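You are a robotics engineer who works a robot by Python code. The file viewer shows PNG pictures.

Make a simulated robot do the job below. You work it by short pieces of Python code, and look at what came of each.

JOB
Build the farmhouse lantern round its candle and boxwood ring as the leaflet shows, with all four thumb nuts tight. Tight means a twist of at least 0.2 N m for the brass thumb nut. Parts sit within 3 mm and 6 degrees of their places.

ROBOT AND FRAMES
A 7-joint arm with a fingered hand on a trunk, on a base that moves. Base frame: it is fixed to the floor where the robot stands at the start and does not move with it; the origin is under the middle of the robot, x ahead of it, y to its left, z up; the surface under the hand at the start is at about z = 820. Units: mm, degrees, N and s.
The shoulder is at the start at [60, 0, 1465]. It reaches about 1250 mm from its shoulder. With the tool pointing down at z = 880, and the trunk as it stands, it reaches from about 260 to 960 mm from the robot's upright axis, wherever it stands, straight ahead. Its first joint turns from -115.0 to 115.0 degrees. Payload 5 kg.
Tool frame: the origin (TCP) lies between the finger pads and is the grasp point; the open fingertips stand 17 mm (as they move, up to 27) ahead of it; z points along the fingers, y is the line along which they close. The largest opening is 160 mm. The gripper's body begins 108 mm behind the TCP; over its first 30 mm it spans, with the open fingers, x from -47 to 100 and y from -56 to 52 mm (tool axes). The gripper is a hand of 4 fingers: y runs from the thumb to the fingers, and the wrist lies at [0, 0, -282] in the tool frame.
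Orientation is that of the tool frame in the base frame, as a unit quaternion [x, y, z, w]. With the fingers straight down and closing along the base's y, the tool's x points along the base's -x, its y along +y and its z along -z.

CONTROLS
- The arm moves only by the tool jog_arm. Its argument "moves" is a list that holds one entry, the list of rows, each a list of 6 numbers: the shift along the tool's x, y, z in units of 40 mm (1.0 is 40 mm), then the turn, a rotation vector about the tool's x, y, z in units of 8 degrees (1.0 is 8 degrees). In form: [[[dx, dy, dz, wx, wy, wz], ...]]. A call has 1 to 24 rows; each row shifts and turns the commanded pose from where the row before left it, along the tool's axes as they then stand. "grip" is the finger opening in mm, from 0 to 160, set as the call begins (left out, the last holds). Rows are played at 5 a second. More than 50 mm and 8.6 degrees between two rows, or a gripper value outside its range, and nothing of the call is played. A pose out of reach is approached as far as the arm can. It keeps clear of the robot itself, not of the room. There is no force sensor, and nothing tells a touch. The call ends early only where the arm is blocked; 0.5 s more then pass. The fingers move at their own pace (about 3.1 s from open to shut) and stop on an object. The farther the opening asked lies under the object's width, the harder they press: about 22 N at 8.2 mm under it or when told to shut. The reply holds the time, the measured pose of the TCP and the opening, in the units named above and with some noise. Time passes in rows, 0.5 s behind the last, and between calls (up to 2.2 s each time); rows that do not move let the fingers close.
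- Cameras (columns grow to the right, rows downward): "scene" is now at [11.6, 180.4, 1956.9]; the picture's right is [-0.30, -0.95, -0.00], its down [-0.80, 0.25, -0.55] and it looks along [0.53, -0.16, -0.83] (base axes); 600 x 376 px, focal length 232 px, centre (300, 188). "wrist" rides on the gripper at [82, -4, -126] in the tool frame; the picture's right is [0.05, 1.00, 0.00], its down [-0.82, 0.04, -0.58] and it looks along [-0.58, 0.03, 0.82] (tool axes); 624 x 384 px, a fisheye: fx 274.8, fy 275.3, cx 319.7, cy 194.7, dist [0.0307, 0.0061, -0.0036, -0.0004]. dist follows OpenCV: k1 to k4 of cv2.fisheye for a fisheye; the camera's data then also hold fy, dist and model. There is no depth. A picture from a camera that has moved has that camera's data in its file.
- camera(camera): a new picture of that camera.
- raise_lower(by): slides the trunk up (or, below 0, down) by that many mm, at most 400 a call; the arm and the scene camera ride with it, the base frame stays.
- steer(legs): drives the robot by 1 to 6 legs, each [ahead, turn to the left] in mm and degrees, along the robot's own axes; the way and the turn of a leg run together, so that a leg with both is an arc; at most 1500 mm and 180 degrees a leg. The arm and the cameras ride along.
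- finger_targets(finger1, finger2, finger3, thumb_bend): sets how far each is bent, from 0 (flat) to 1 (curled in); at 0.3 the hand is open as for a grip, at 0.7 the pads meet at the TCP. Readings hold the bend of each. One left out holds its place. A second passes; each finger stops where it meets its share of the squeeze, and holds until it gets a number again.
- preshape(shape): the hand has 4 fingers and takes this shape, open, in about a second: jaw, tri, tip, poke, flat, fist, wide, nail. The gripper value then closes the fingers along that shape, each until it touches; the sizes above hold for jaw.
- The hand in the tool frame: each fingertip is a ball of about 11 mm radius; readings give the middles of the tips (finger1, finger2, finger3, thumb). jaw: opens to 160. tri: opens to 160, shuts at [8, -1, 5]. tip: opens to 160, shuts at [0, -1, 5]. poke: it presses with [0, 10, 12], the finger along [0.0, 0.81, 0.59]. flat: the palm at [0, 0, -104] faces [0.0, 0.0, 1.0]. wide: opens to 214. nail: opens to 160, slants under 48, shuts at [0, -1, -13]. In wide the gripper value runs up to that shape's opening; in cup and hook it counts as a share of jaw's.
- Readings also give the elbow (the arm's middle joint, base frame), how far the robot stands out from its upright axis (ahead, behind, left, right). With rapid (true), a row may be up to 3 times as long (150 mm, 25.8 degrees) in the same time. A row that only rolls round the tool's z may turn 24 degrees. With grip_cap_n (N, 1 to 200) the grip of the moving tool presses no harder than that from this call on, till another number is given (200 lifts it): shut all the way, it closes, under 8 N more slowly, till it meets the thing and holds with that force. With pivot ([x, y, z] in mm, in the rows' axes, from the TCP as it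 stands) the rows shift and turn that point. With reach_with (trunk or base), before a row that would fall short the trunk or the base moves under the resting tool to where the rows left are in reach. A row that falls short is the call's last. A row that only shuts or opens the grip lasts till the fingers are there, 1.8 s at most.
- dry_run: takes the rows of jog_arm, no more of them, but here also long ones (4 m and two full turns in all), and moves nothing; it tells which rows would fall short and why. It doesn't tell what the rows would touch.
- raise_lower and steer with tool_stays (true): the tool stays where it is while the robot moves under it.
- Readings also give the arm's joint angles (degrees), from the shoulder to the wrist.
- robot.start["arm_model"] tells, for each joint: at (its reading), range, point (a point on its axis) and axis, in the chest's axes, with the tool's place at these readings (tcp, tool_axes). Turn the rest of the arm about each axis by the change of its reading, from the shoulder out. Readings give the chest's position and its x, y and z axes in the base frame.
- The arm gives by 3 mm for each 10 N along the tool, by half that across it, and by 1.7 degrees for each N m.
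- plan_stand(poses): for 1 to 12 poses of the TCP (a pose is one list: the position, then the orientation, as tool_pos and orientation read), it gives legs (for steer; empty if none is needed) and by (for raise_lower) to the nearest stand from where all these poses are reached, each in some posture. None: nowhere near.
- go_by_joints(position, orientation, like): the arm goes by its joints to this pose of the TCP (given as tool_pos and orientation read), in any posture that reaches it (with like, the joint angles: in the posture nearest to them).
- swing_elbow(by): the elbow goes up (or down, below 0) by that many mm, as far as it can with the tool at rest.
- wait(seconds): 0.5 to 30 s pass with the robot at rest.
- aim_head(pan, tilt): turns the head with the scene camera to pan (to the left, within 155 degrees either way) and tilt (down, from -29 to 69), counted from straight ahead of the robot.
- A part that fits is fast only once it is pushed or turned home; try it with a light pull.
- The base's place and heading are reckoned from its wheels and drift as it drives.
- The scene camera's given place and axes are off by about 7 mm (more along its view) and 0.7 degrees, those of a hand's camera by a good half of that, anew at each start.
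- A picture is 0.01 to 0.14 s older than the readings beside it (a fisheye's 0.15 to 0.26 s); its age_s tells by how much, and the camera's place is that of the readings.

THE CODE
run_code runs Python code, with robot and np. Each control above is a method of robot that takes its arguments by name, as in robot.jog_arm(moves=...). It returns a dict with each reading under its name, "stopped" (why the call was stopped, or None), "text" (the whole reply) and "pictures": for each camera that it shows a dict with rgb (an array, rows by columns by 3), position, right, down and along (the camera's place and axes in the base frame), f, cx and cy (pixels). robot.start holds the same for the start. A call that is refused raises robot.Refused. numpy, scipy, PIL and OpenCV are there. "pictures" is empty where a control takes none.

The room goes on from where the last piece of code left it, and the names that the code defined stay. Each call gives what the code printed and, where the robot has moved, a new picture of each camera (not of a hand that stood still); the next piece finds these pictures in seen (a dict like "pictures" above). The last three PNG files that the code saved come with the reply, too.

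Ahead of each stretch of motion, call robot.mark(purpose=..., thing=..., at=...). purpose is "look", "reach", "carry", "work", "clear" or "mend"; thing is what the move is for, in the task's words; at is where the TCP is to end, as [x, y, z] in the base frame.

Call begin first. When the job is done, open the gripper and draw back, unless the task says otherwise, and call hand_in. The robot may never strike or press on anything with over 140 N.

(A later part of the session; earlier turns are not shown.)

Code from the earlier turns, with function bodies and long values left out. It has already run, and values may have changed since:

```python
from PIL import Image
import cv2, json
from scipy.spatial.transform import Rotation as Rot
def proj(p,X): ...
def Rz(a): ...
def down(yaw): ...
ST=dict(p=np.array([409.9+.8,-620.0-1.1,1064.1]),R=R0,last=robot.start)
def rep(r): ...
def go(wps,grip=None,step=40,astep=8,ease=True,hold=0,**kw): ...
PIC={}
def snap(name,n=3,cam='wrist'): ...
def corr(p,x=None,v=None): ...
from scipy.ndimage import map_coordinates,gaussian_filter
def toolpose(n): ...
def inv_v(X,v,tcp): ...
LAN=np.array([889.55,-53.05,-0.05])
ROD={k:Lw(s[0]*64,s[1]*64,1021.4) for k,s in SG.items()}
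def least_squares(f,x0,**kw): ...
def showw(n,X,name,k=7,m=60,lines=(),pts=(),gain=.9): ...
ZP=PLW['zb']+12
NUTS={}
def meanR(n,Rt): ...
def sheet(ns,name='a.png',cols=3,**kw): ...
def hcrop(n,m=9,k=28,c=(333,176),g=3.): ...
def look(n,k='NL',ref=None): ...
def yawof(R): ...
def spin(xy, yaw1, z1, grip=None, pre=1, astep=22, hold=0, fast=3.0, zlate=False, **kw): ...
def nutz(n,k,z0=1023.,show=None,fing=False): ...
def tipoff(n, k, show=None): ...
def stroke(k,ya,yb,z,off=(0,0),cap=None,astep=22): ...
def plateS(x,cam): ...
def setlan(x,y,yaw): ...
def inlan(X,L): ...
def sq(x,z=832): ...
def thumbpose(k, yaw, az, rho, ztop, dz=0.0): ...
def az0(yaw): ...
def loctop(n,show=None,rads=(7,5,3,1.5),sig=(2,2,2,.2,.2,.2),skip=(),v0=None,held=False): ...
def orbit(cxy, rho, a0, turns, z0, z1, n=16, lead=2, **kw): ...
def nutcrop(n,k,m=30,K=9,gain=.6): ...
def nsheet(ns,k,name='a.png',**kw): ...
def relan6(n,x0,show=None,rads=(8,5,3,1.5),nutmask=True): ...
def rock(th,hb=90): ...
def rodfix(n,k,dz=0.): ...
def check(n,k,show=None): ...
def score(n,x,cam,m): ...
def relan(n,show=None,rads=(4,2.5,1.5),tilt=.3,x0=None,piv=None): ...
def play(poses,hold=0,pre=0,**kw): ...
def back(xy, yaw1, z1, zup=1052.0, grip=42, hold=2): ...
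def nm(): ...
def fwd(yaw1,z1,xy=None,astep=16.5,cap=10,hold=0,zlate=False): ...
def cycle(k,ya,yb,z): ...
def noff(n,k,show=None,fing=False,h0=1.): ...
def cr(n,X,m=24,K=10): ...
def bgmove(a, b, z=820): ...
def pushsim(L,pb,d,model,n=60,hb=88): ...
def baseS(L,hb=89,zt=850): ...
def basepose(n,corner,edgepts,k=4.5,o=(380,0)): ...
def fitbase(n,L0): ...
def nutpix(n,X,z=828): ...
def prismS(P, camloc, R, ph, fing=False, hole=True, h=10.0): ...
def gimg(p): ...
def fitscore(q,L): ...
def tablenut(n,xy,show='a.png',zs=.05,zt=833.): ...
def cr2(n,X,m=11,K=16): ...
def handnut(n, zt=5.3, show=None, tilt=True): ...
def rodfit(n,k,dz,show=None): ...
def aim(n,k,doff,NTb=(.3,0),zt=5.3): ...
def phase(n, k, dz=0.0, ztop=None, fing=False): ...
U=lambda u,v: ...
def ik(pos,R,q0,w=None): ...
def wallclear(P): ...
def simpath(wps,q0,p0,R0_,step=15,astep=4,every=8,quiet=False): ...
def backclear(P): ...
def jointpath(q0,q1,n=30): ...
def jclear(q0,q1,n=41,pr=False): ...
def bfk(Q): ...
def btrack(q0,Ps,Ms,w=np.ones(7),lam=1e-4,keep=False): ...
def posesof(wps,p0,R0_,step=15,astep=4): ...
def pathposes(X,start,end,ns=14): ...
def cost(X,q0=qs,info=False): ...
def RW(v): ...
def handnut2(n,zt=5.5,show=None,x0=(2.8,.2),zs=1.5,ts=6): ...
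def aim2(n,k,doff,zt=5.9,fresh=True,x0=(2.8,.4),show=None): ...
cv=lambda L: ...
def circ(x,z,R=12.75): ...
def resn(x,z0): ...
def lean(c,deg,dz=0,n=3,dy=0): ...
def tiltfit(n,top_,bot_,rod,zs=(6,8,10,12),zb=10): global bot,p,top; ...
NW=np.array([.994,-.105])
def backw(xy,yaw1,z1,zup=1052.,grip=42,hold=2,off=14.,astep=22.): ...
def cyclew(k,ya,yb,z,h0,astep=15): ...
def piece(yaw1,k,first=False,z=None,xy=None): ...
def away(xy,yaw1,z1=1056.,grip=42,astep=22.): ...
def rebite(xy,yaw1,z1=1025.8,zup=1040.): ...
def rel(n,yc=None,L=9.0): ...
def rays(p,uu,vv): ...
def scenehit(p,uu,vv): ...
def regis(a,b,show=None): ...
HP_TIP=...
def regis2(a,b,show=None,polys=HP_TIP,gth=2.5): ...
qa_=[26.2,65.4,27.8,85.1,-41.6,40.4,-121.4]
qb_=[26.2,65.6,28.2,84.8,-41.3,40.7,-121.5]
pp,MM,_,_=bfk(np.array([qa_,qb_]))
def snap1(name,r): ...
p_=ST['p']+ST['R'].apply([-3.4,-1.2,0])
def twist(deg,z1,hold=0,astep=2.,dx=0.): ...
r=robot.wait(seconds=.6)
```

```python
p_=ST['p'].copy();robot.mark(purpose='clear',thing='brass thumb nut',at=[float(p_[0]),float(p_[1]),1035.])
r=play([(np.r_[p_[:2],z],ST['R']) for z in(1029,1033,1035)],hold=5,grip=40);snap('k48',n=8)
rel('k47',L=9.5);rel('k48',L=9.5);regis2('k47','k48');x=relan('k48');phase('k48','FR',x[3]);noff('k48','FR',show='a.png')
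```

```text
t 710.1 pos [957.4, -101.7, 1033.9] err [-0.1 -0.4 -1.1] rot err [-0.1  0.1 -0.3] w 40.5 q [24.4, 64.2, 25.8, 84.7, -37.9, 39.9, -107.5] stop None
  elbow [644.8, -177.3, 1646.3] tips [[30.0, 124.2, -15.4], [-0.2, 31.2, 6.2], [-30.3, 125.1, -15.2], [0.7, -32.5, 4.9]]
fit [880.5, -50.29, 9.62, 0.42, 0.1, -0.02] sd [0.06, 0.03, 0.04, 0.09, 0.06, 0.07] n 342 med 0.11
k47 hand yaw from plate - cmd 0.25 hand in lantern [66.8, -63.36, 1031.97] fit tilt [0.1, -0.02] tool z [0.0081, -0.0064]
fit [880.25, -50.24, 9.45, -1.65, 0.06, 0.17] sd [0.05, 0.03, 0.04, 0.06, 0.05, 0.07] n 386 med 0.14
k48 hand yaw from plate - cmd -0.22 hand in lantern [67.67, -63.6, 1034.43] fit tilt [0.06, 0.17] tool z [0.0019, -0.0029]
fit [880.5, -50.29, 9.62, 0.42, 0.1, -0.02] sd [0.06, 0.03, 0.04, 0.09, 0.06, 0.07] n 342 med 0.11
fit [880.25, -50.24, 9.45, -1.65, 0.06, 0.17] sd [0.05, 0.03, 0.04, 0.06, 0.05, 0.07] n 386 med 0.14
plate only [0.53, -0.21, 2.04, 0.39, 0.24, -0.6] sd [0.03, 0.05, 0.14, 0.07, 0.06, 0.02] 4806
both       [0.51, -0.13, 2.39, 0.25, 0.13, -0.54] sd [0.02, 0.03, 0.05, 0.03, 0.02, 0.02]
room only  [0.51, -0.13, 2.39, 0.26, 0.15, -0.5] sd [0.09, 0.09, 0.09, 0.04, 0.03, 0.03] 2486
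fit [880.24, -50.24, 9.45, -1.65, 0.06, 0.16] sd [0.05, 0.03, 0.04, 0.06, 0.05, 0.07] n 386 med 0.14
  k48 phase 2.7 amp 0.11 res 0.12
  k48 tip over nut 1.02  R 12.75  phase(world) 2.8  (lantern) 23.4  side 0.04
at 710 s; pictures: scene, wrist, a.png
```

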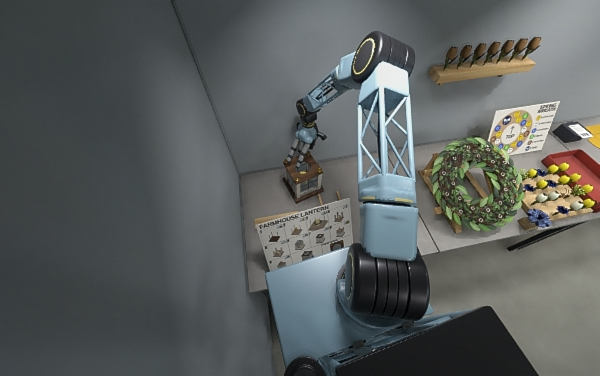

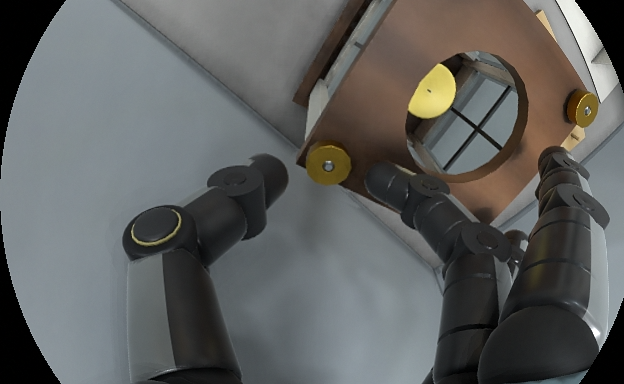

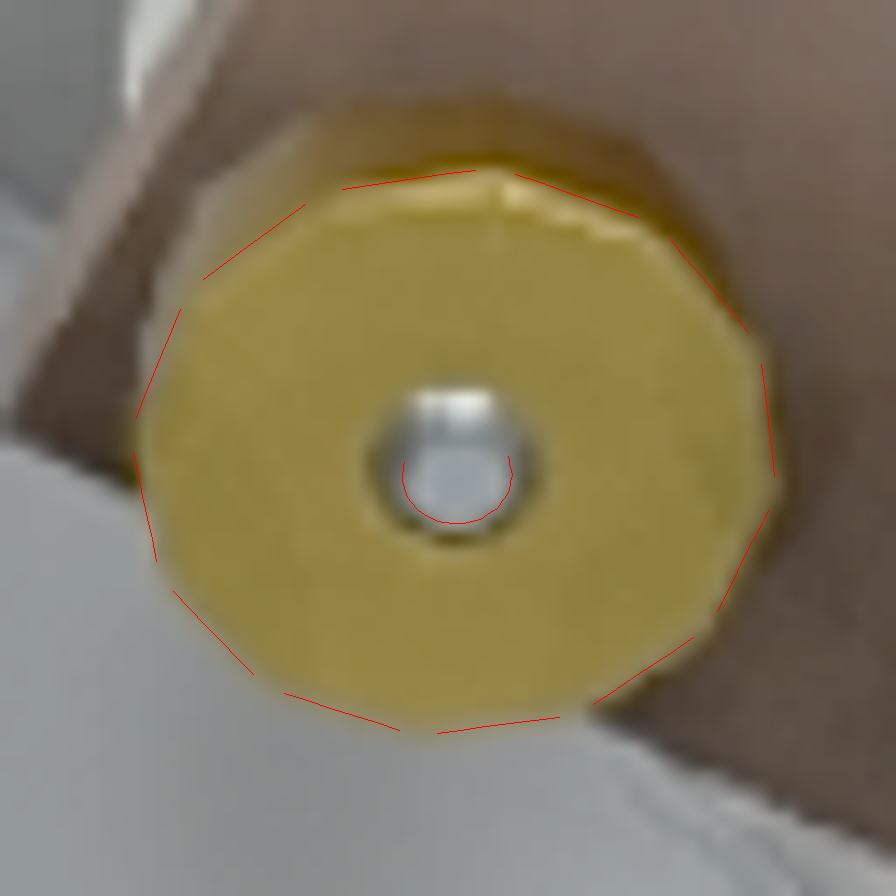

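```python
NUTS['FR']=1010.4;setlan(880.3,-50.0,9.45);print(ROD)
qn=ST['last']['joint angles']
for ya in(118,122,126):
    Ps,Ms=posesof([([948,-92,1056],down(44)),([932,22,1056],down(ya)),([932,22,1029],down(ya))]+[([932,22,1029],down(ya-d)) for d in(90,180,270,354)],ST['p'],ST['R'])
    H=btrack(qn,Ps,Ms)[0];el=bfk(H)[3][:,3];print(ya,'q7 range',H[:,6].min().round(1),H[:,6].max().round(1),'elbow wall',round(min(wallclear(e) for e in el)))
sheet(['m24','m25','m26','m27','m28','m29','m41','m42','m43'],'a.png',cols=3)
L_=LAN.copy();RO=dict(ROD)
for a,b in(('m26','m27'),('m26','m28'),('m29','m30'),('m43','m44')):
    try:bgmove(a,b);print('   ages',PIC[a].get('age_s'),PIC[b].get('age_s'),'reading yaw - cmd',[round((yawof(toolpose(n_)[1])-yawof(PIC[n_]['cR'])+180)%360-180,2) for n_ in(a,b)],'z',[toolpose(n_)[0][2].round(1) for n_ in(a,b)])
    except Exception as e:print(e)
```

```text
{'NL': array([ 806.7,    2.6, 1021.4]), 'NR': array([ 827.7, -123.6, 1021.4]), 'FL': array([ 932.9,   23.6, 1021.4]), 'FR': array([ 953.9, -102.6, 1021.4])}
118 q7 range -167.2 112.9 elbow wall 171
122 q7 range -170.8 109.5 elbow wall 174
126 q7 range -174.4 106.1 elbow wall 178
m26 m27 move [0.382, 0.414, -0.066, 0.02, 0.246, 0.213] sd [0.028, 0.014, 0.016, 0.004, 0.006, 0.002] 13353
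   ages 0.183 0.2 reading yaw - cmd [-0.51, -0.37] z [np.float64(1025.7), np.float64(1025.4)]
m26 m28 move [1.452, 1.721, 24.168, -0.187, 0.438, 0.219] sd [0.044, 0.023, 0.028, 0.006, 0.009, 0.003] 13038
   ages 0.183 0.201 reading yaw - cmd [-0.51, -0.34] z [np.float64(1025.7), np.float64(1049.8)]
m29 m30 move [-2.168, 0.049, 10.924, -0.189, 0.234, -0.499] sd [0.027, 0.019, 0.023, 0.004, 0.005, 0.003] 14310
   ages 0.202 0.186 reading yaw - cmd [0.15, -0.24] z [np.float64(1032.4), np.float64(1042.7)]
m43 m44 move [-5.786, 1.522, 10.781, -0.09, 0.615, -0.797] sd [0.028, 0.024, 0.045, 0.007, 0.006, 0.003] 13431
   ages 0.178 0.178 reading yaw - cmd [0.27, -0.56] z [np.float64(1033.8), np.float64(1043.8)]
at 710 s; pictures: a.png
```

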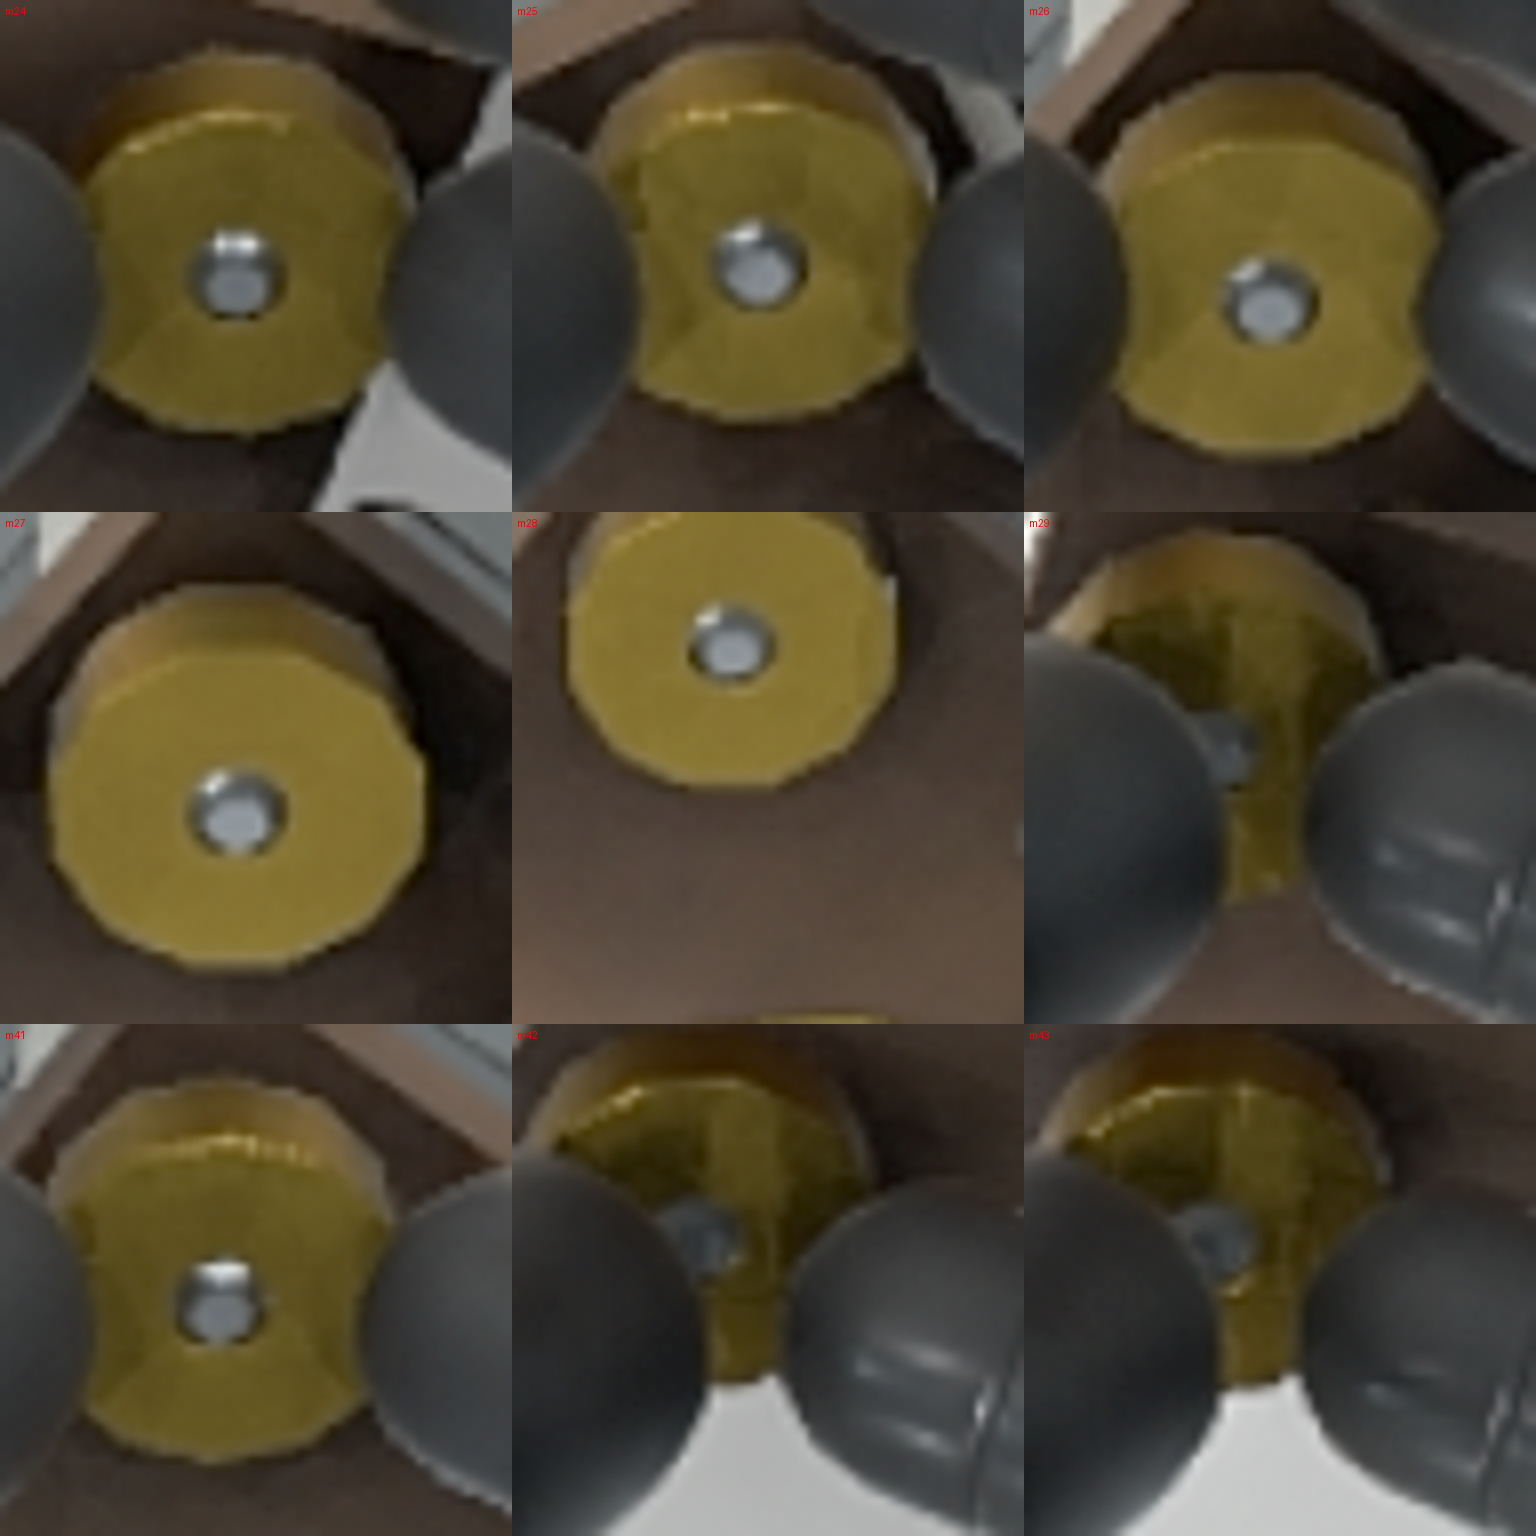

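```python
XFL=np.array([933.2,23.3]);robot.mark(purpose='reach',thing='brass thumb nut',at=[933.2,23.3,1029.])
p_=ST['p'].copy()
r=go([(np.r_[p_[:2]+[-2,1],1048],down(36)),([944,-80,1058],down(50)),([931,21,1058],down(120))],step=30,astep=8);ST['yaw']=120.
r=robot.preshape(shape='jaw');r=play([(ST['p'].copy(),ST['R'])],grip=42)
pt,Rt,X,x=check('k49','FL');print(x.round(2),X,pt);showw('k49',ROD['FL'],'a.png',k=9,m=50,gain=.7)
```

```text
t 713.2 pos [930.5, 22.4, 1056.7] err [-0.5  1.4 -1.3] rot err [-0.2  0.1 -0.3] w 40.5 q [25.8, 66.0, 41.5, 91.4, -57.3, 46.2, -168.4] stop None
t 717.1 pos [930.6, 22.4, 1056.8] err [-0.4  1.4 -1.2] rot err [-0.2  0.1 -0.3] w 41.2 q [25.8, 66.0, 41.5, 91.4, -57.3, 46.3, -168.4] stop None
  elbow [644.8, -180.3, 1641.1] tips [[30.3, 30.5, 6.6], [-0.8, 30.3, 6.3], [-30.0, 29.9, 5.9], [0.3, -33.8, 3.9]]
fit [880.41, -49.88, 9.6, -0.5, -0.02, 0.14] sd [0.04, 0.09, 0.05, 0.08, 0.13, 0.07] n 228 med 0.09
  lantern [880.4 -49.9   9.6] change [0.1 0.1 0.1]
  hand z 1056.47 (cmd 1058.00) rod in tool [-0.6 -3.2 35. ] rod-model [ 0.  -0.1] contrast 13
  tip-hole px [ 0.1 -1.1] hole rows (np.float64(10.375), np.float64(19.5)) tip rows (np.float64(10.5), np.float64(15.875))
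[880.4 -49.9   9.6  -0.5  -0.    0.1] [ 932.8   23.8 1021.4] [ 930.5   21.7 1056.5]
at 717 s; pictures: scene, wrist, a.png
```

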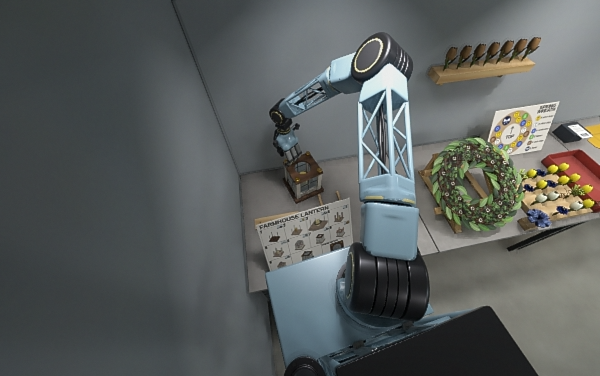

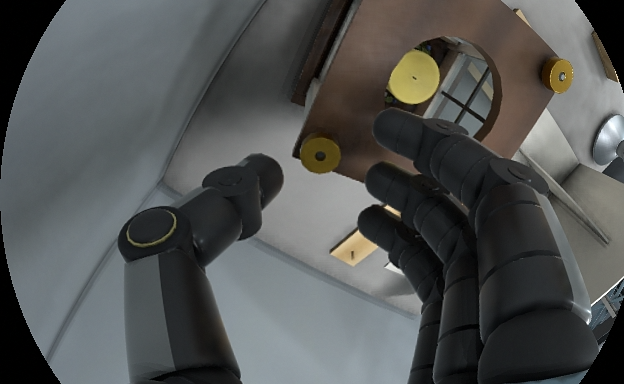

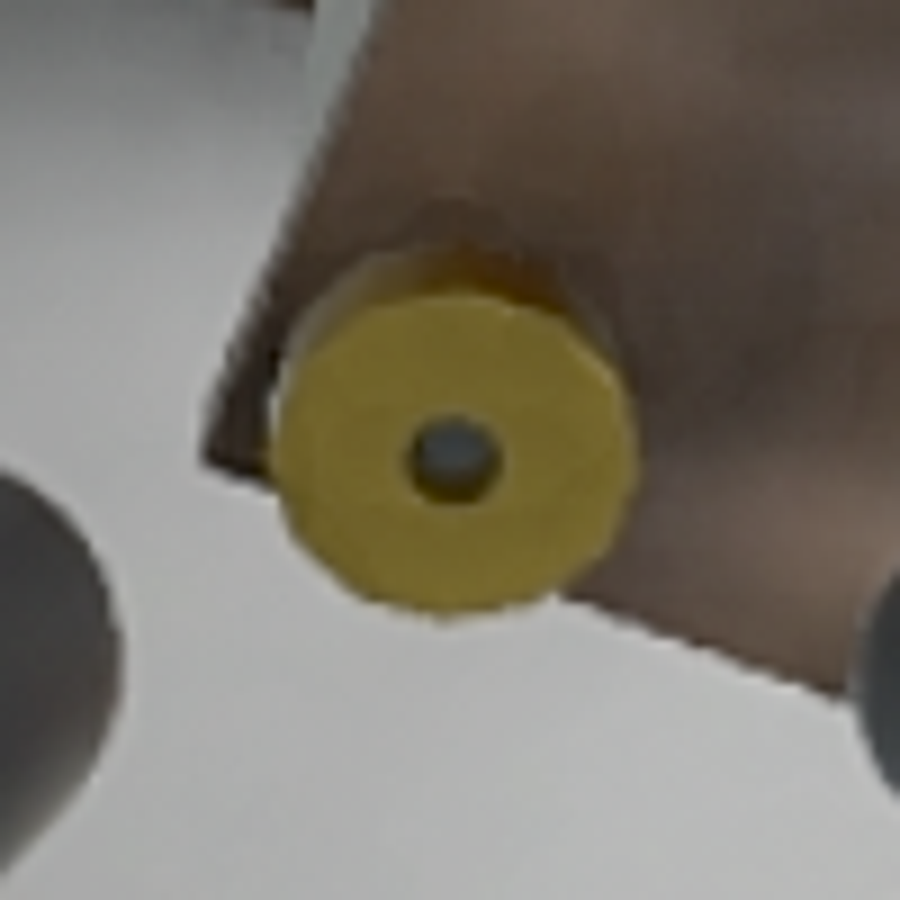

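```python
XFL=ST['p'][:2]+(X-pt)[:2];R=ST['R']
r=play([(np.r_[(XFL+ST['p'][:2])/2,1053],R)]+[(np.r_[XFL,z],R) for z in(1044,1035,1029)],hold=2)
pt,Rt,X,x=check('k50','FL');h,xn=noff('k50','FL',h0=-2.5,show='a.png')
```

```text
t 718.4 pos [932.8, 22.9, 1026.9] err [-0.6 -0.1 -2.1] rot err [-0.2  0.1 -0.3] w 43.3 q [24.6, 68.4, 40.0, 89.9, -58.3, 44.9, -168.0] stop None
  elbow [652.6, -175.0, 1617.4] tips [[29.9, 31.3, 5.5], [-0.6, 31.3, 5.3], [-29.9, 31.3, 5.5], [0.3, -33.8, 3.9]]
fit [881.7, -50.6, 9.55, -0.52, -0.07, 0.06] sd [0.03, 0.07, 0.04, 0.07, 0.1, 0.05] n 300 med 0.08
  lantern [881.7 -50.6   9.6] change [ 1.3 -0.7 -0.1]
  hand z 1027.39 (cmd 1029.00) rod in tool [ 0.6 -0.6  6. ] rod-model [ 0.8 -0.4] contrast 21
  tip-hole px [-0.3 -2.2] hole rows (np.float64(10.25), np.float64(20.5)) tip rows (np.float64(10.25), np.float64(16.0))
  k50 tip over nut -2.76  R 12.90  phase(world) 29.3  (lantern) 19.7  side 0.01
at 718 s; pictures: scene, wrist, a.png
```

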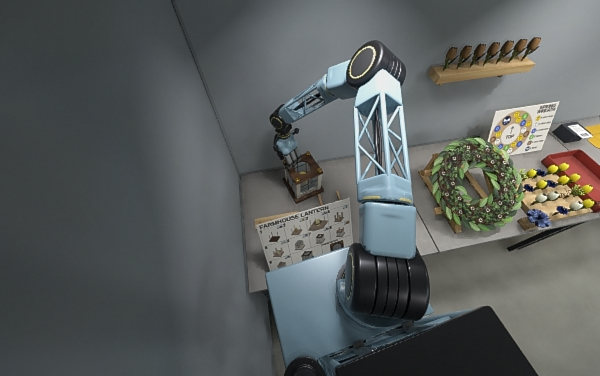

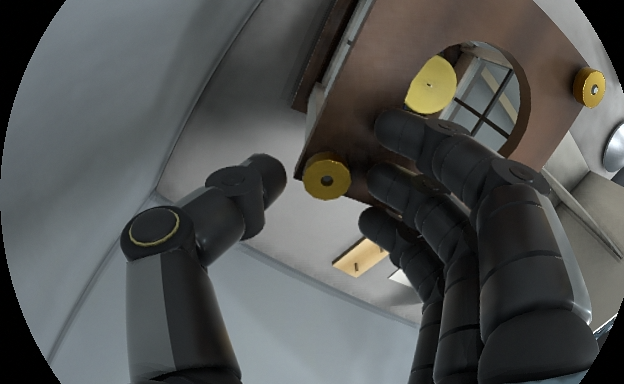

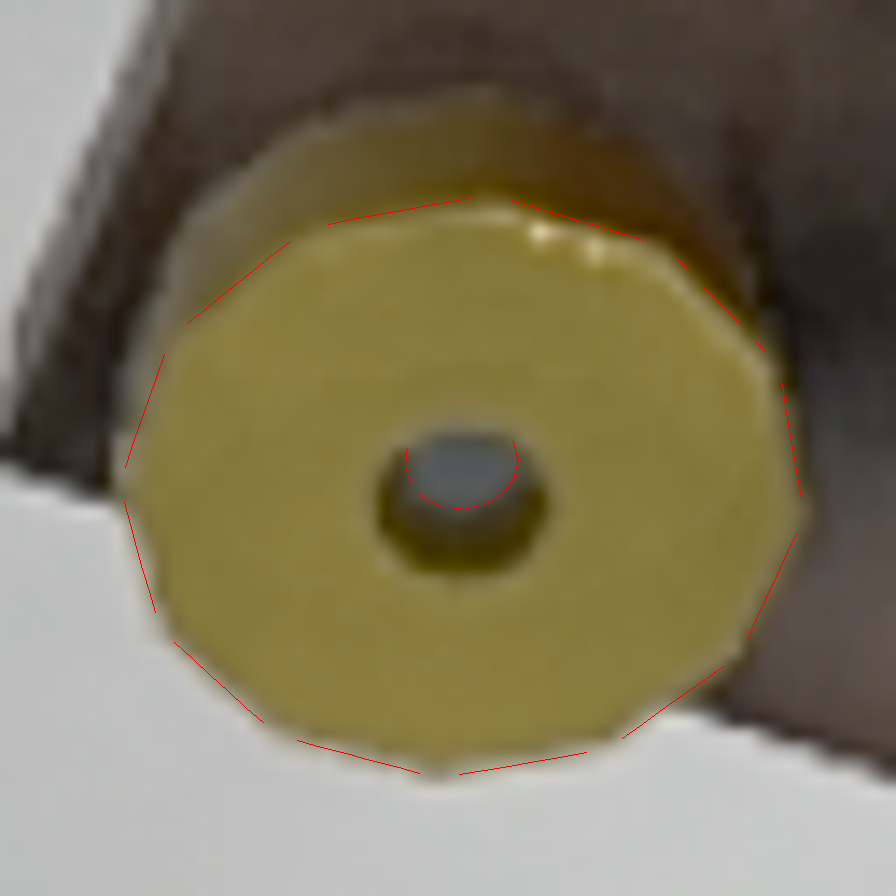

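```python
def cyclel(k,ya,yb,z,h0):
    r=fwd(yb,z-.7,astep=16.5);print('  elbow wall',round(wallclear(r['elbow'])))
    if r['gripper_width']<10.5 or r['stopped']:print('!! pinch lost');return None
    backw(ST['p'][:2].copy(),ya,z,off=8,astep=23.5);n=nm();pt,Rt,X,x=check(n,k);e=Rt.inv().apply(X-pt);h,xn=noff(n,k,h0=h0,show='a.png')
    if np.abs(e[:2]).max()>2.5 or abs(x[3])>3:print('!! off centre');return None
    return n,h
o_=cyclel('FL',120,-232,1028.8,-1.8);ns=['k50']
if o_:ns.append(o_[0]);h=o_[1];nsheet(ns,'FL','b.png')
```

```text
t 724.4 pos [933.7, 23.5, 1026.9] err [ 0.3  0.5 -1.2] rot err [ 0.   0.  -0.7] w 12.9 q [-23.4, 65.0, -31.8, 89.9, 48.4, 39.6, 110.5] stop None
  elbow [647.8, 164.2, 1646.0] tips [[30.1, 11.9, 3.9], [0.3, 17.2, 7.3], [-30.0, 11.3, 4.6], [0.4, -18.1, 3.2]]
  elbow wall 175
t 730.5 pos [933.6, 24.6, 1027.0] err [ 0.2  1.6 -1.8] rot err [-0.5  0.1 -0.5] w 42.7 q [29.2, 72.7, 48.2, 89.8, -67.3, 50.9, -163.7] stop None
  elbow [649.9, -209.1, 1587.3] tips [[30.4, 30.5, 5.3], [0.2, 31.6, 5.9], [-30.3, 30.5, 5.6], [0.4, -33.9, 4.5]]
fit [881.51, -50.47, 9.48, -0.24, -0.06, 0.12] sd [0.03, 0.07, 0.04, 0.07, 0.1, 0.05] n 301 med 0.09
  lantern [881.5 -50.5   9.5] change [-0.2  0.1 -0.1]
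  hand z 1027.91 (cmd 1028.80) rod in tool [ 0.6 -0.4  6.5] rod-model [ 0.5 -0.2] contrast 48
  tip-hole px [-0.1 -0.9] hole rows (np.float64(9.25), np.float64(19.25)) tip rows (np.float64(10.625), np.float64(16.375))
  m54 tip over nut -1.49  R 12.99  phase(world) 11.1  (lantern) 1.6  side -0.07
at 730 s; pictures: scene, wrist, a.png, b.png
```

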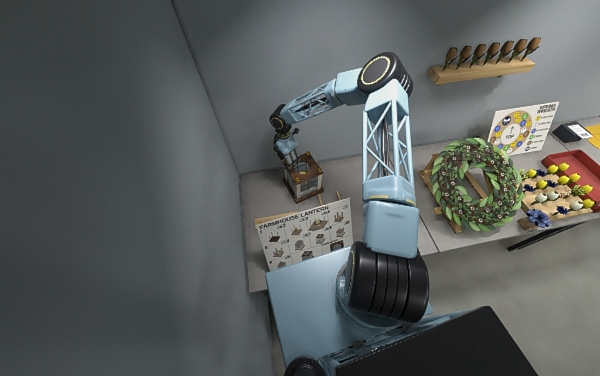

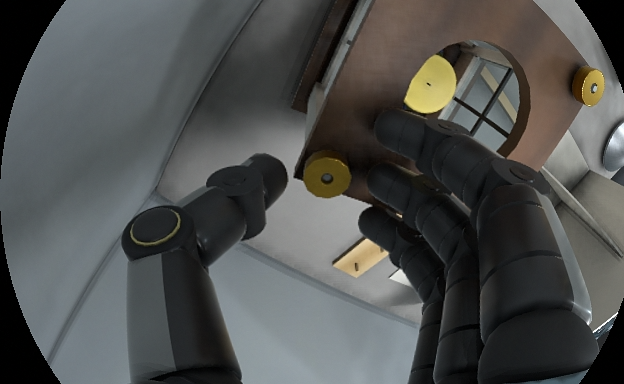

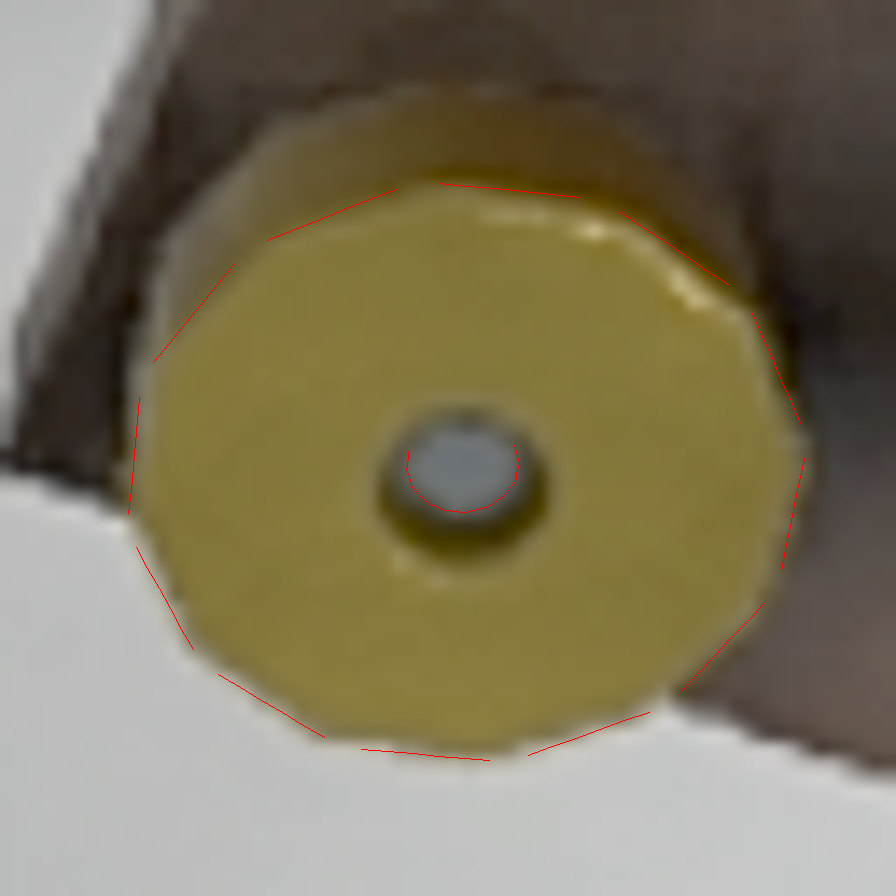

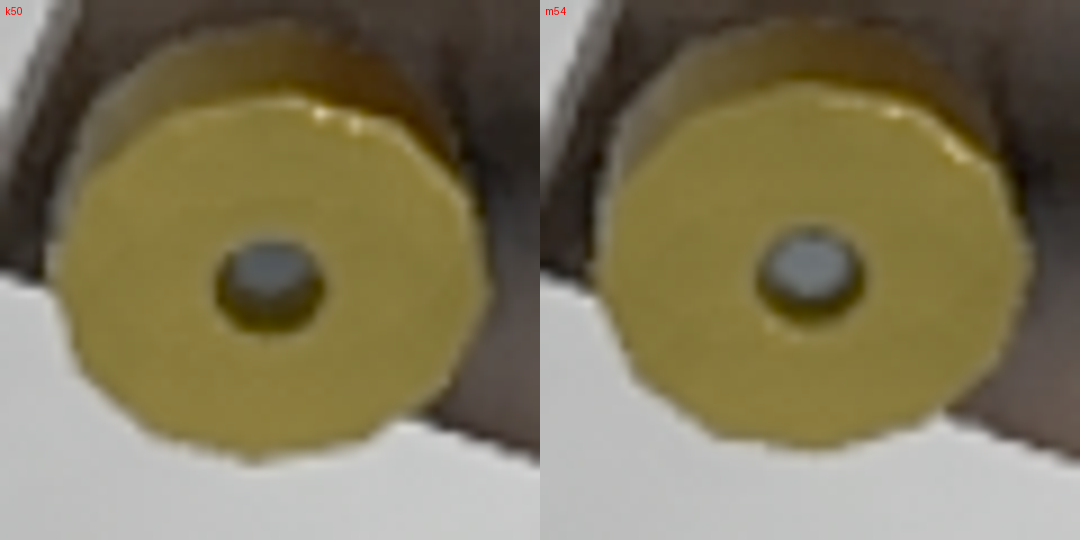

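```python
ns=[ns[-1]]
for i in range(2):
    o_=cyclel('FL',120,-232,1028.6,h+1.)
    if o_ is None:break
    ns.append(o_[0]);h=o_[1]
nsheet(ns,'FL','b.png')
```

```text
t 736.6 pos [934.4, 24.1, 1026.4] err [ 1.   1.1 -1.5] rot err [-0.1 -0.2 -0.9] w 12.0 q [-16.0, 61.6, -20.4, 89.9, 32.6, 34.3, 121.0] stop None
  elbow [655.5, 112.6, 1667.2] tips [[30.2, 12.6, 5.3], [-0.2, 18.7, 7.1], [-29.7, 10.5, 5.0], [0.5, -18.2, 3.3]]
  elbow wall 225
t 743.0 pos [932.8, 22.8, 1026.4] err [-0.6 -0.2 -2.2] rot err [-0.   0.2 -0.4] w 43.4 q [36.2, 82.0, 62.3, 90.0, -80.8, 62.7, -160.2] stop None
  elbow [632.4, -264.2, 1514.9] tips [[29.8, 30.2, 6.0], [-0.2, 32.4, 6.2], [-29.8, 31.0, 6.1], [-0.2, -34.3, 2.8]]
fit [879.88, -49.87, 9.32, 0.22, 0.27, 0.1] sd [0.03, 0.06, 0.04, 0.06, 0.09, 0.05] n 304 med 0.08
  lantern [879.9 -49.9   9.3] change [-1.6  0.6 -0.2]
  hand z 1027.61 (cmd 1028.60) rod in tool [-0.6 -1.1  6.2] rod-model [ 0.4 -0.1] contrast 82
  tip-hole px [-0.  -0.3] hole rows (np.float64(9.625), np.float64(19.625)) tip rows (np.float64(11.25), np.float64(17.5))
  m55 tip over nut -0.77  R 13.02  phase(world) 0.3  (lantern) 21.0  side -0.08
t 748.9 pos [933.6, 24.2, 1027.9] err [0.2 1.2 0. ] rot err [ 0.1 -0.2 -0.6] w 12.2 q [8.7, 60.5, 15.3, 90.2, -25.0, 32.6, 163.0] stop None
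  elbow [662.1, -58.3, 1676.2] tips [[30.1, 14.4, 6.2], [0.0, 18.7, 7.1], [-30.1, 13.8, 5.6], [-0.6, -17.6, 3.3]]
  elbow wall 394
t 755.4 pos [933.1, 24.2, 1027.4] err [-0.3  1.2 -1.2] rot err [-0.1  0.3 -0.1] w 40.7 q [36.8, 83.4, 64.2, 89.9, -82.5, 64.7, -160.1] stop None
  elbow [634.8, -267.8, 1499.6] tips [[30.4, 31.7, 6.9], [0.5, 30.8, 6.7], [-29.8, 30.8, 6.2], [-0.2, -34.1, 3.6]]
fit [881.16, -50.14, 9.41, -0.93, 0.02, 0.14] sd [0.03, 0.07, 0.04, 0.07, 0.1, 0.05] n 315 med 0.09
  lantern [881.2 -50.1   9.4] change [ 1.3 -0.3  0.1]
  hand z 1027.95 (cmd 1028.60) rod in tool [ 0.7 -1.   6.5] rod-model [ 0.5 -0.1] contrast 81
  tip-hole px [-0.   0.3] hole rows (np.float64(7.625), np.float64(18.125)) tip rows (np.float64(10.125), np.float64(16.5))
  m56 tip over nut 0.21  R 12.86  phase(world) 10.0  (lantern) 0.6  side -0.08
at 755 s; pictures: scene, wrist, a.png, b.png
```

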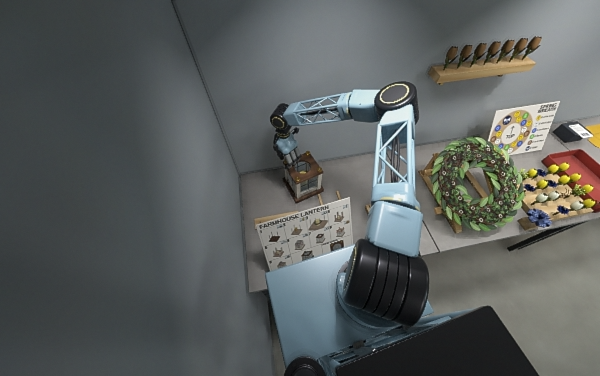

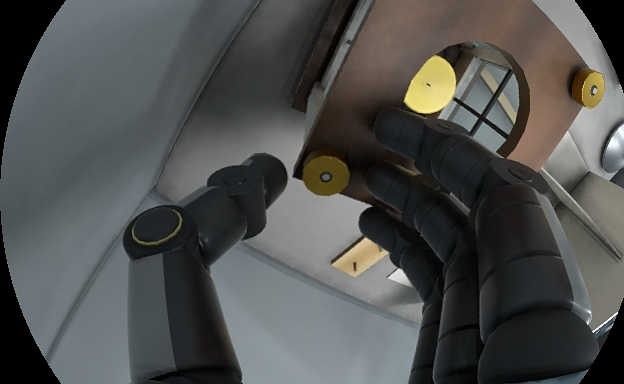

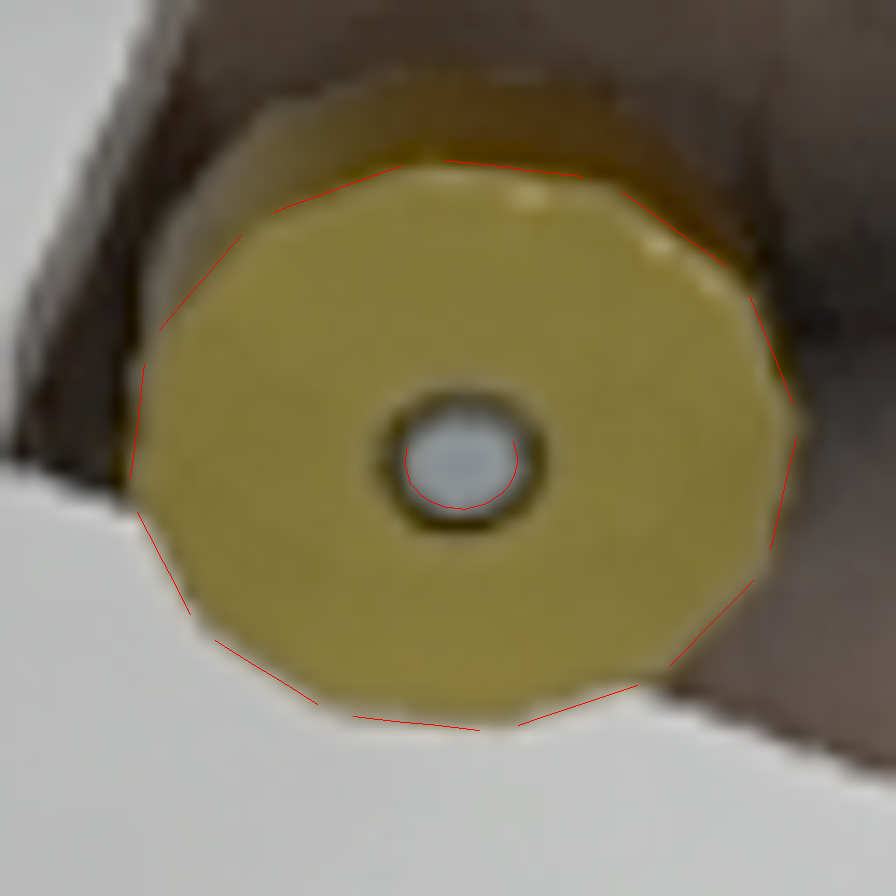

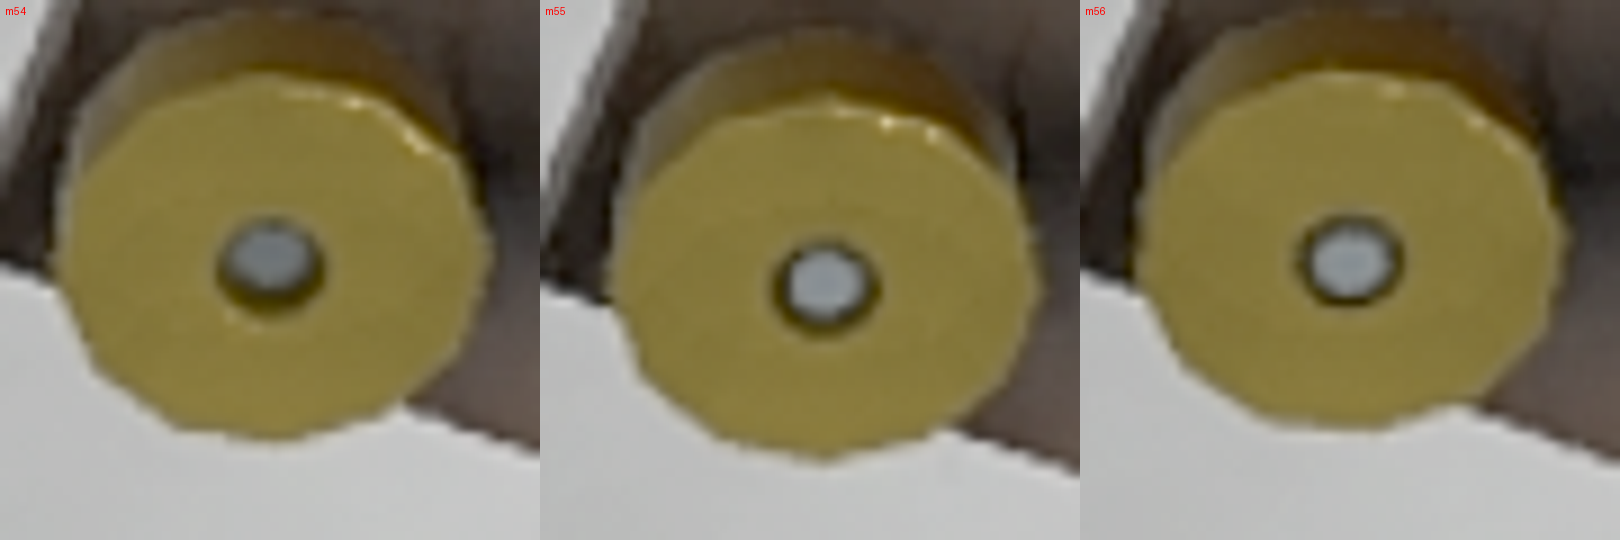

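```python
r=fwd(-225,1027.9,astep=16.5);t=np.array(r['fingertips']);print('pinch',t[1,1]-t[3,1])
if not r['stopped']:
    XFL=ST['p'][:2].copy();robot.mark(purpose='work',thing='brass thumb nut',at=[float(v) for v in np.r_[XFL,1026]])
    r=away(XFL-NW*8,72,astep=23.);r=robot.preshape(shape='tip');r=play([(ST['p'].copy(),ST['R'])],grip=40)
    pt,Rt,X,x=check('k51','FL');h,xn=noff('k51','FL',h0=1.,show='a.png');phase('k51','FL',x[3])
```

```text
t 761.1 pos [932.1, 23.7, 1026.9] err [-1.3  0.7 -1. ] rot err [ 0.   0.  -0.5] w 15.0 q [14.2, 62.1, 23.4, 90.2, -36.9, 35.5, 164.1] stop None
  elbow [658.6, -96.9, 1664.1] tips [[29.4, 13.8, 5.3], [0.0, 17.9, 6.8], [-29.5, 16.3, 4.5], [-0.2, -18.0, 3.2]]
pinch 35.9
t 766.5 pos [925.2, 24.6, 1055.0] err [-0.2  0.7 -1. ] rot err [-0.1  0.2 -0.1] w 42.6 q [36.5, 78.7, 62.0, 92.3, -78.2, 62.3, -112.0] stop None
  elbow [627.3, -264.5, 1544.9] tips [[30.3, 32.5, 6.2], [-0.9, 31.6, 6.7], [-30.1, 30.7, 5.8], [0.6, -34.4, 4.0]]
t 770.8 pos [925.2, 24.5, 1055.2] err [-0.2  0.6 -0.8] rot err [-0.   0.3 -0.2] w 39.8 q [36.5, 78.7, 62.0, 92.3, -78.2, 62.3, -111.9] stop None
  elbow [627.3, -264.5, 1544.9] tips [[29.6, 122.5, -13.1], [0.2, 30.3, 5.9], [-29.7, 118.4, -9.0], [0.3, -33.5, 3.8]]
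fit [881.08, -49.05, 9.26, 1.12, -0.93, -0.17] sd [0.1, 0.12, 0.08, 0.18, 0.17, 0.17] n 265 med 0.1
  lantern [881.1 -49.    9.3] change [-0.1  1.1 -0.1]
  hand z 1054.39 (cmd 1056.00) rod in tool [-0.1 -8.2 33. ] rod-model [ 0.1 -1.8] contrast 82
  tip-hole px [ 0.5 -0.5] hole rows (np.float64(8.25), np.float64(17.625)) tip rows (np.float64(8.25), np.float64(16.5))
  k51 tip over nut 0.70  R 12.89  phase(world) 19.7  (lantern) 10.5  side 0.01
  k51 phase 21.3 amp 0.11 res 0.05
at 771 s; pictures: scene, wrist, a.png
```

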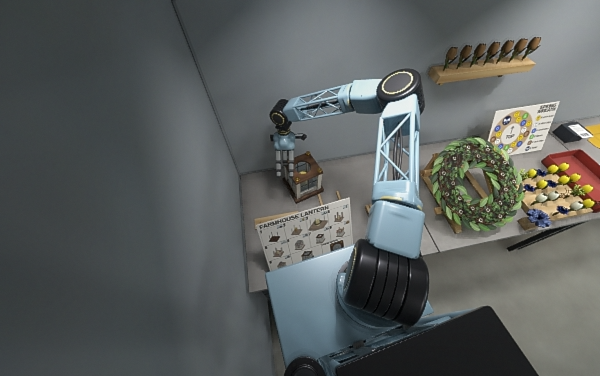

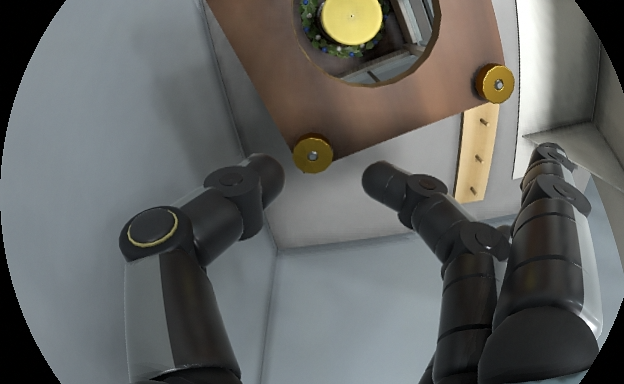

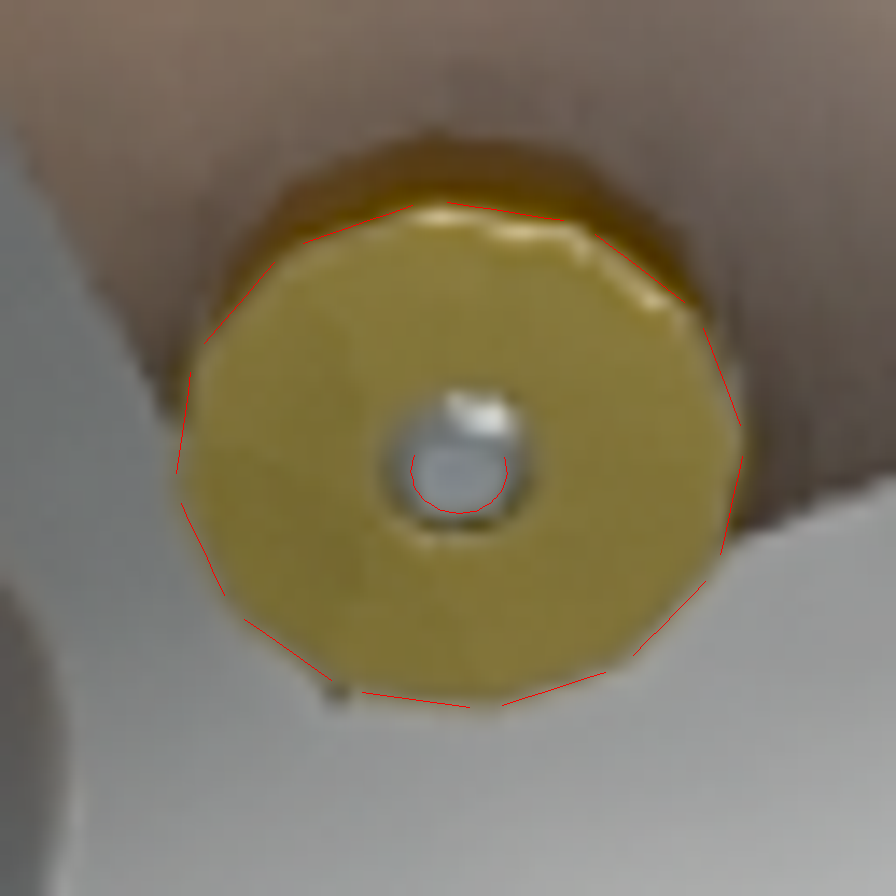

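```python
R=ST['R'];r=play([(np.r_[XFL-NW*o_,z],R) for o_,z in((5,1053),(1,1046),(0,1037),(0,1030),(0,1026.3))],hold=3)
pt,Rt,X,x=check('k52','FL');rel('k52',L=9.4);sheet(['k37','k45','k52'],'a.png')
```

```text
t 772.7 pos [931.7, 23.7, 1025.3] err [-1.7  0.7 -1. ] rot err [-0.   0.4 -0.4] w 40.3 q [35.2, 80.7, 60.2, 89.7, -78.7, 60.9, -112.9] stop None
  elbow [638.6, -253.1, 1525.7] tips [[30.9, 124.5, -14.1], [0.4, 30.7, 5.9], [-30.0, 125.5, -15.4], [0.3, -33.5, 3.8]]
fit [880.23, -50.1, 9.21, -0.27, -0.59, -0.08] sd [0.07, 0.13, 0.07, 0.14, 0.13, 0.14] n 241 med 0.07
  lantern [880.2 -50.1   9.2] change [-0.9 -1.1 -0.1]
  hand z 1025.05 (cmd 1026.30) rod in tool [ 1.4 -0.8  3.6] rod-model [-0.  -1.6] contrast 111
  tip-hole px [ 0.6 -0.5] hole rows (np.float64(6.875), np.float64(18.0)) tip rows (np.float64(7.125), np.float64(16.625))
fit [880.2, -50.07, 9.2, -0.23, -0.66, -0.11] sd [0.08, 0.14, 0.08, 0.16, 0.14, 0.16] n 238 med 0.06
k52 hand yaw from plate - cmd -0.03 hand in lantern [63.69, 64.01, 1025.01] fit tilt [-0.66, -0.11] tool z [-0.0066, 0.0028]
at 773 s; pictures: scene, wrist, a.png
```

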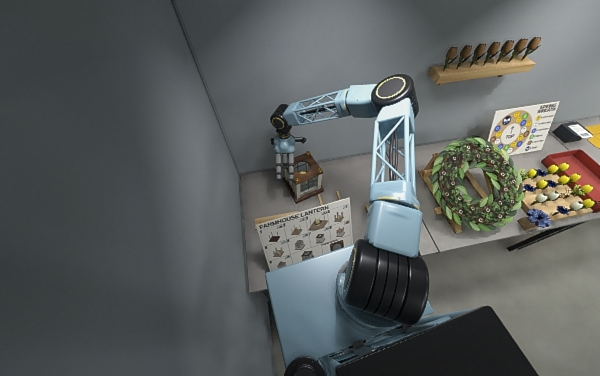

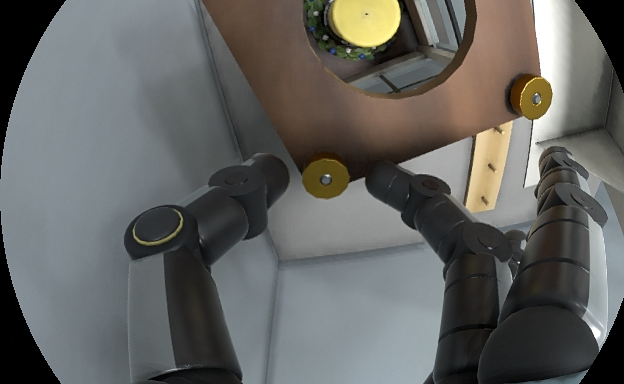

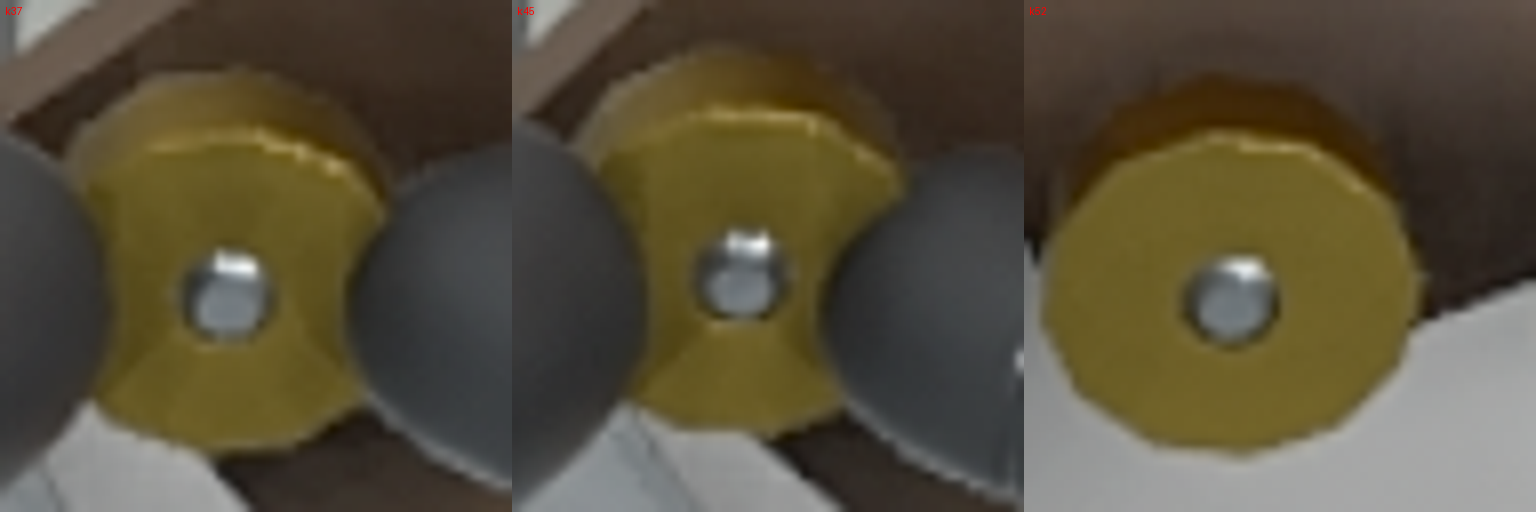

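```python
p_=ST['p']+ST['R'].apply([-.3,-1.,0]);p_[2]=1024.7
r=play([(p_,ST['R'])],hold=7,grip=0,grip_cap_n=200);snap('k53',n=5);d0=rel('k53',L=9.4)
def bite(n,k,deg=20,z=None,dx=0):
    r=twist(deg,ST['p'][2] if z is None else z,hold=4,astep=5,dx=dx);snap(n,n=8);d=rel(n,L=9.4);x=relan(n);setlan(*x[:3]);phase(n,k,x[3],fing=True);return r,d
r,d=bite('k54','FL');sheet(['k52','k53','k54'],'a.png')
```

```text
t 774.7 pos [935.2, 22.6, 1025.2] err [ 0.8 -0.4  0.5] rot err [-0.1 -0.1 -0.2] w 10.8 q [35.4, 80.7, 60.6, 89.8, -79.4, 61.0, -112.6] stop None
  elbow [636.7, -257.7, 1524.3] tips [[29.5, 119.4, -9.5], [-0.2, 16.2, 5.5], [-29.6, 119.0, -10.6], [0.1, -16.2, 3.6]]
fit [880.73, -48.24, 9.36, 0.76, -0.9, 0.08] sd [0.08, 0.13, 0.09, 0.16, 0.13, 0.15] n 255 med 0.11
k53 hand yaw from plate - cmd -0.15 hand in lantern [65.74, 61.83, 1025.85] fit tilt [-0.9, 0.08] tool z [0.0015, 0.0012]
t 777.9 pos [934.9, 22.3, 1025.0] err [ 0.5 -0.7  0.3] rot err [-0.3  0.  -0.2] w 11.1 q [34.9, 79.9, 59.5, 89.7, -78.3, 60.3, -92.9] stop None
  elbow [638.0, -254.8, 1530.4] tips [[30.3, 95.2, 4.5], [-0.2, 16.2, 5.5], [-29.8, 94.1, 3.6], [0.1, -16.2, 3.6]]
fit [880.36, -48.77, 8.9, -0.97, -0.89, -0.94] sd [0.17, 0.52, 0.2, 0.45, 0.39, 0.36] n 202 med 0.05
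k54 hand yaw from plate - cmd 0.37 hand in lantern [64.88, 61.41, 1026.63] fit tilt [-0.89, -0.94] tool z [-0.0001, -0.0006]
fit [880.55, -49.51, 9.23, -0.41, -0.3, -0.36] sd [0.15, 0.4, 0.15, 0.4, 0.28, 0.28] n 199 med 0.04
  k54 phase 13.4 amp 0.09 res 0.04
at 778 s; pictures: scene, wrist, a.png
```

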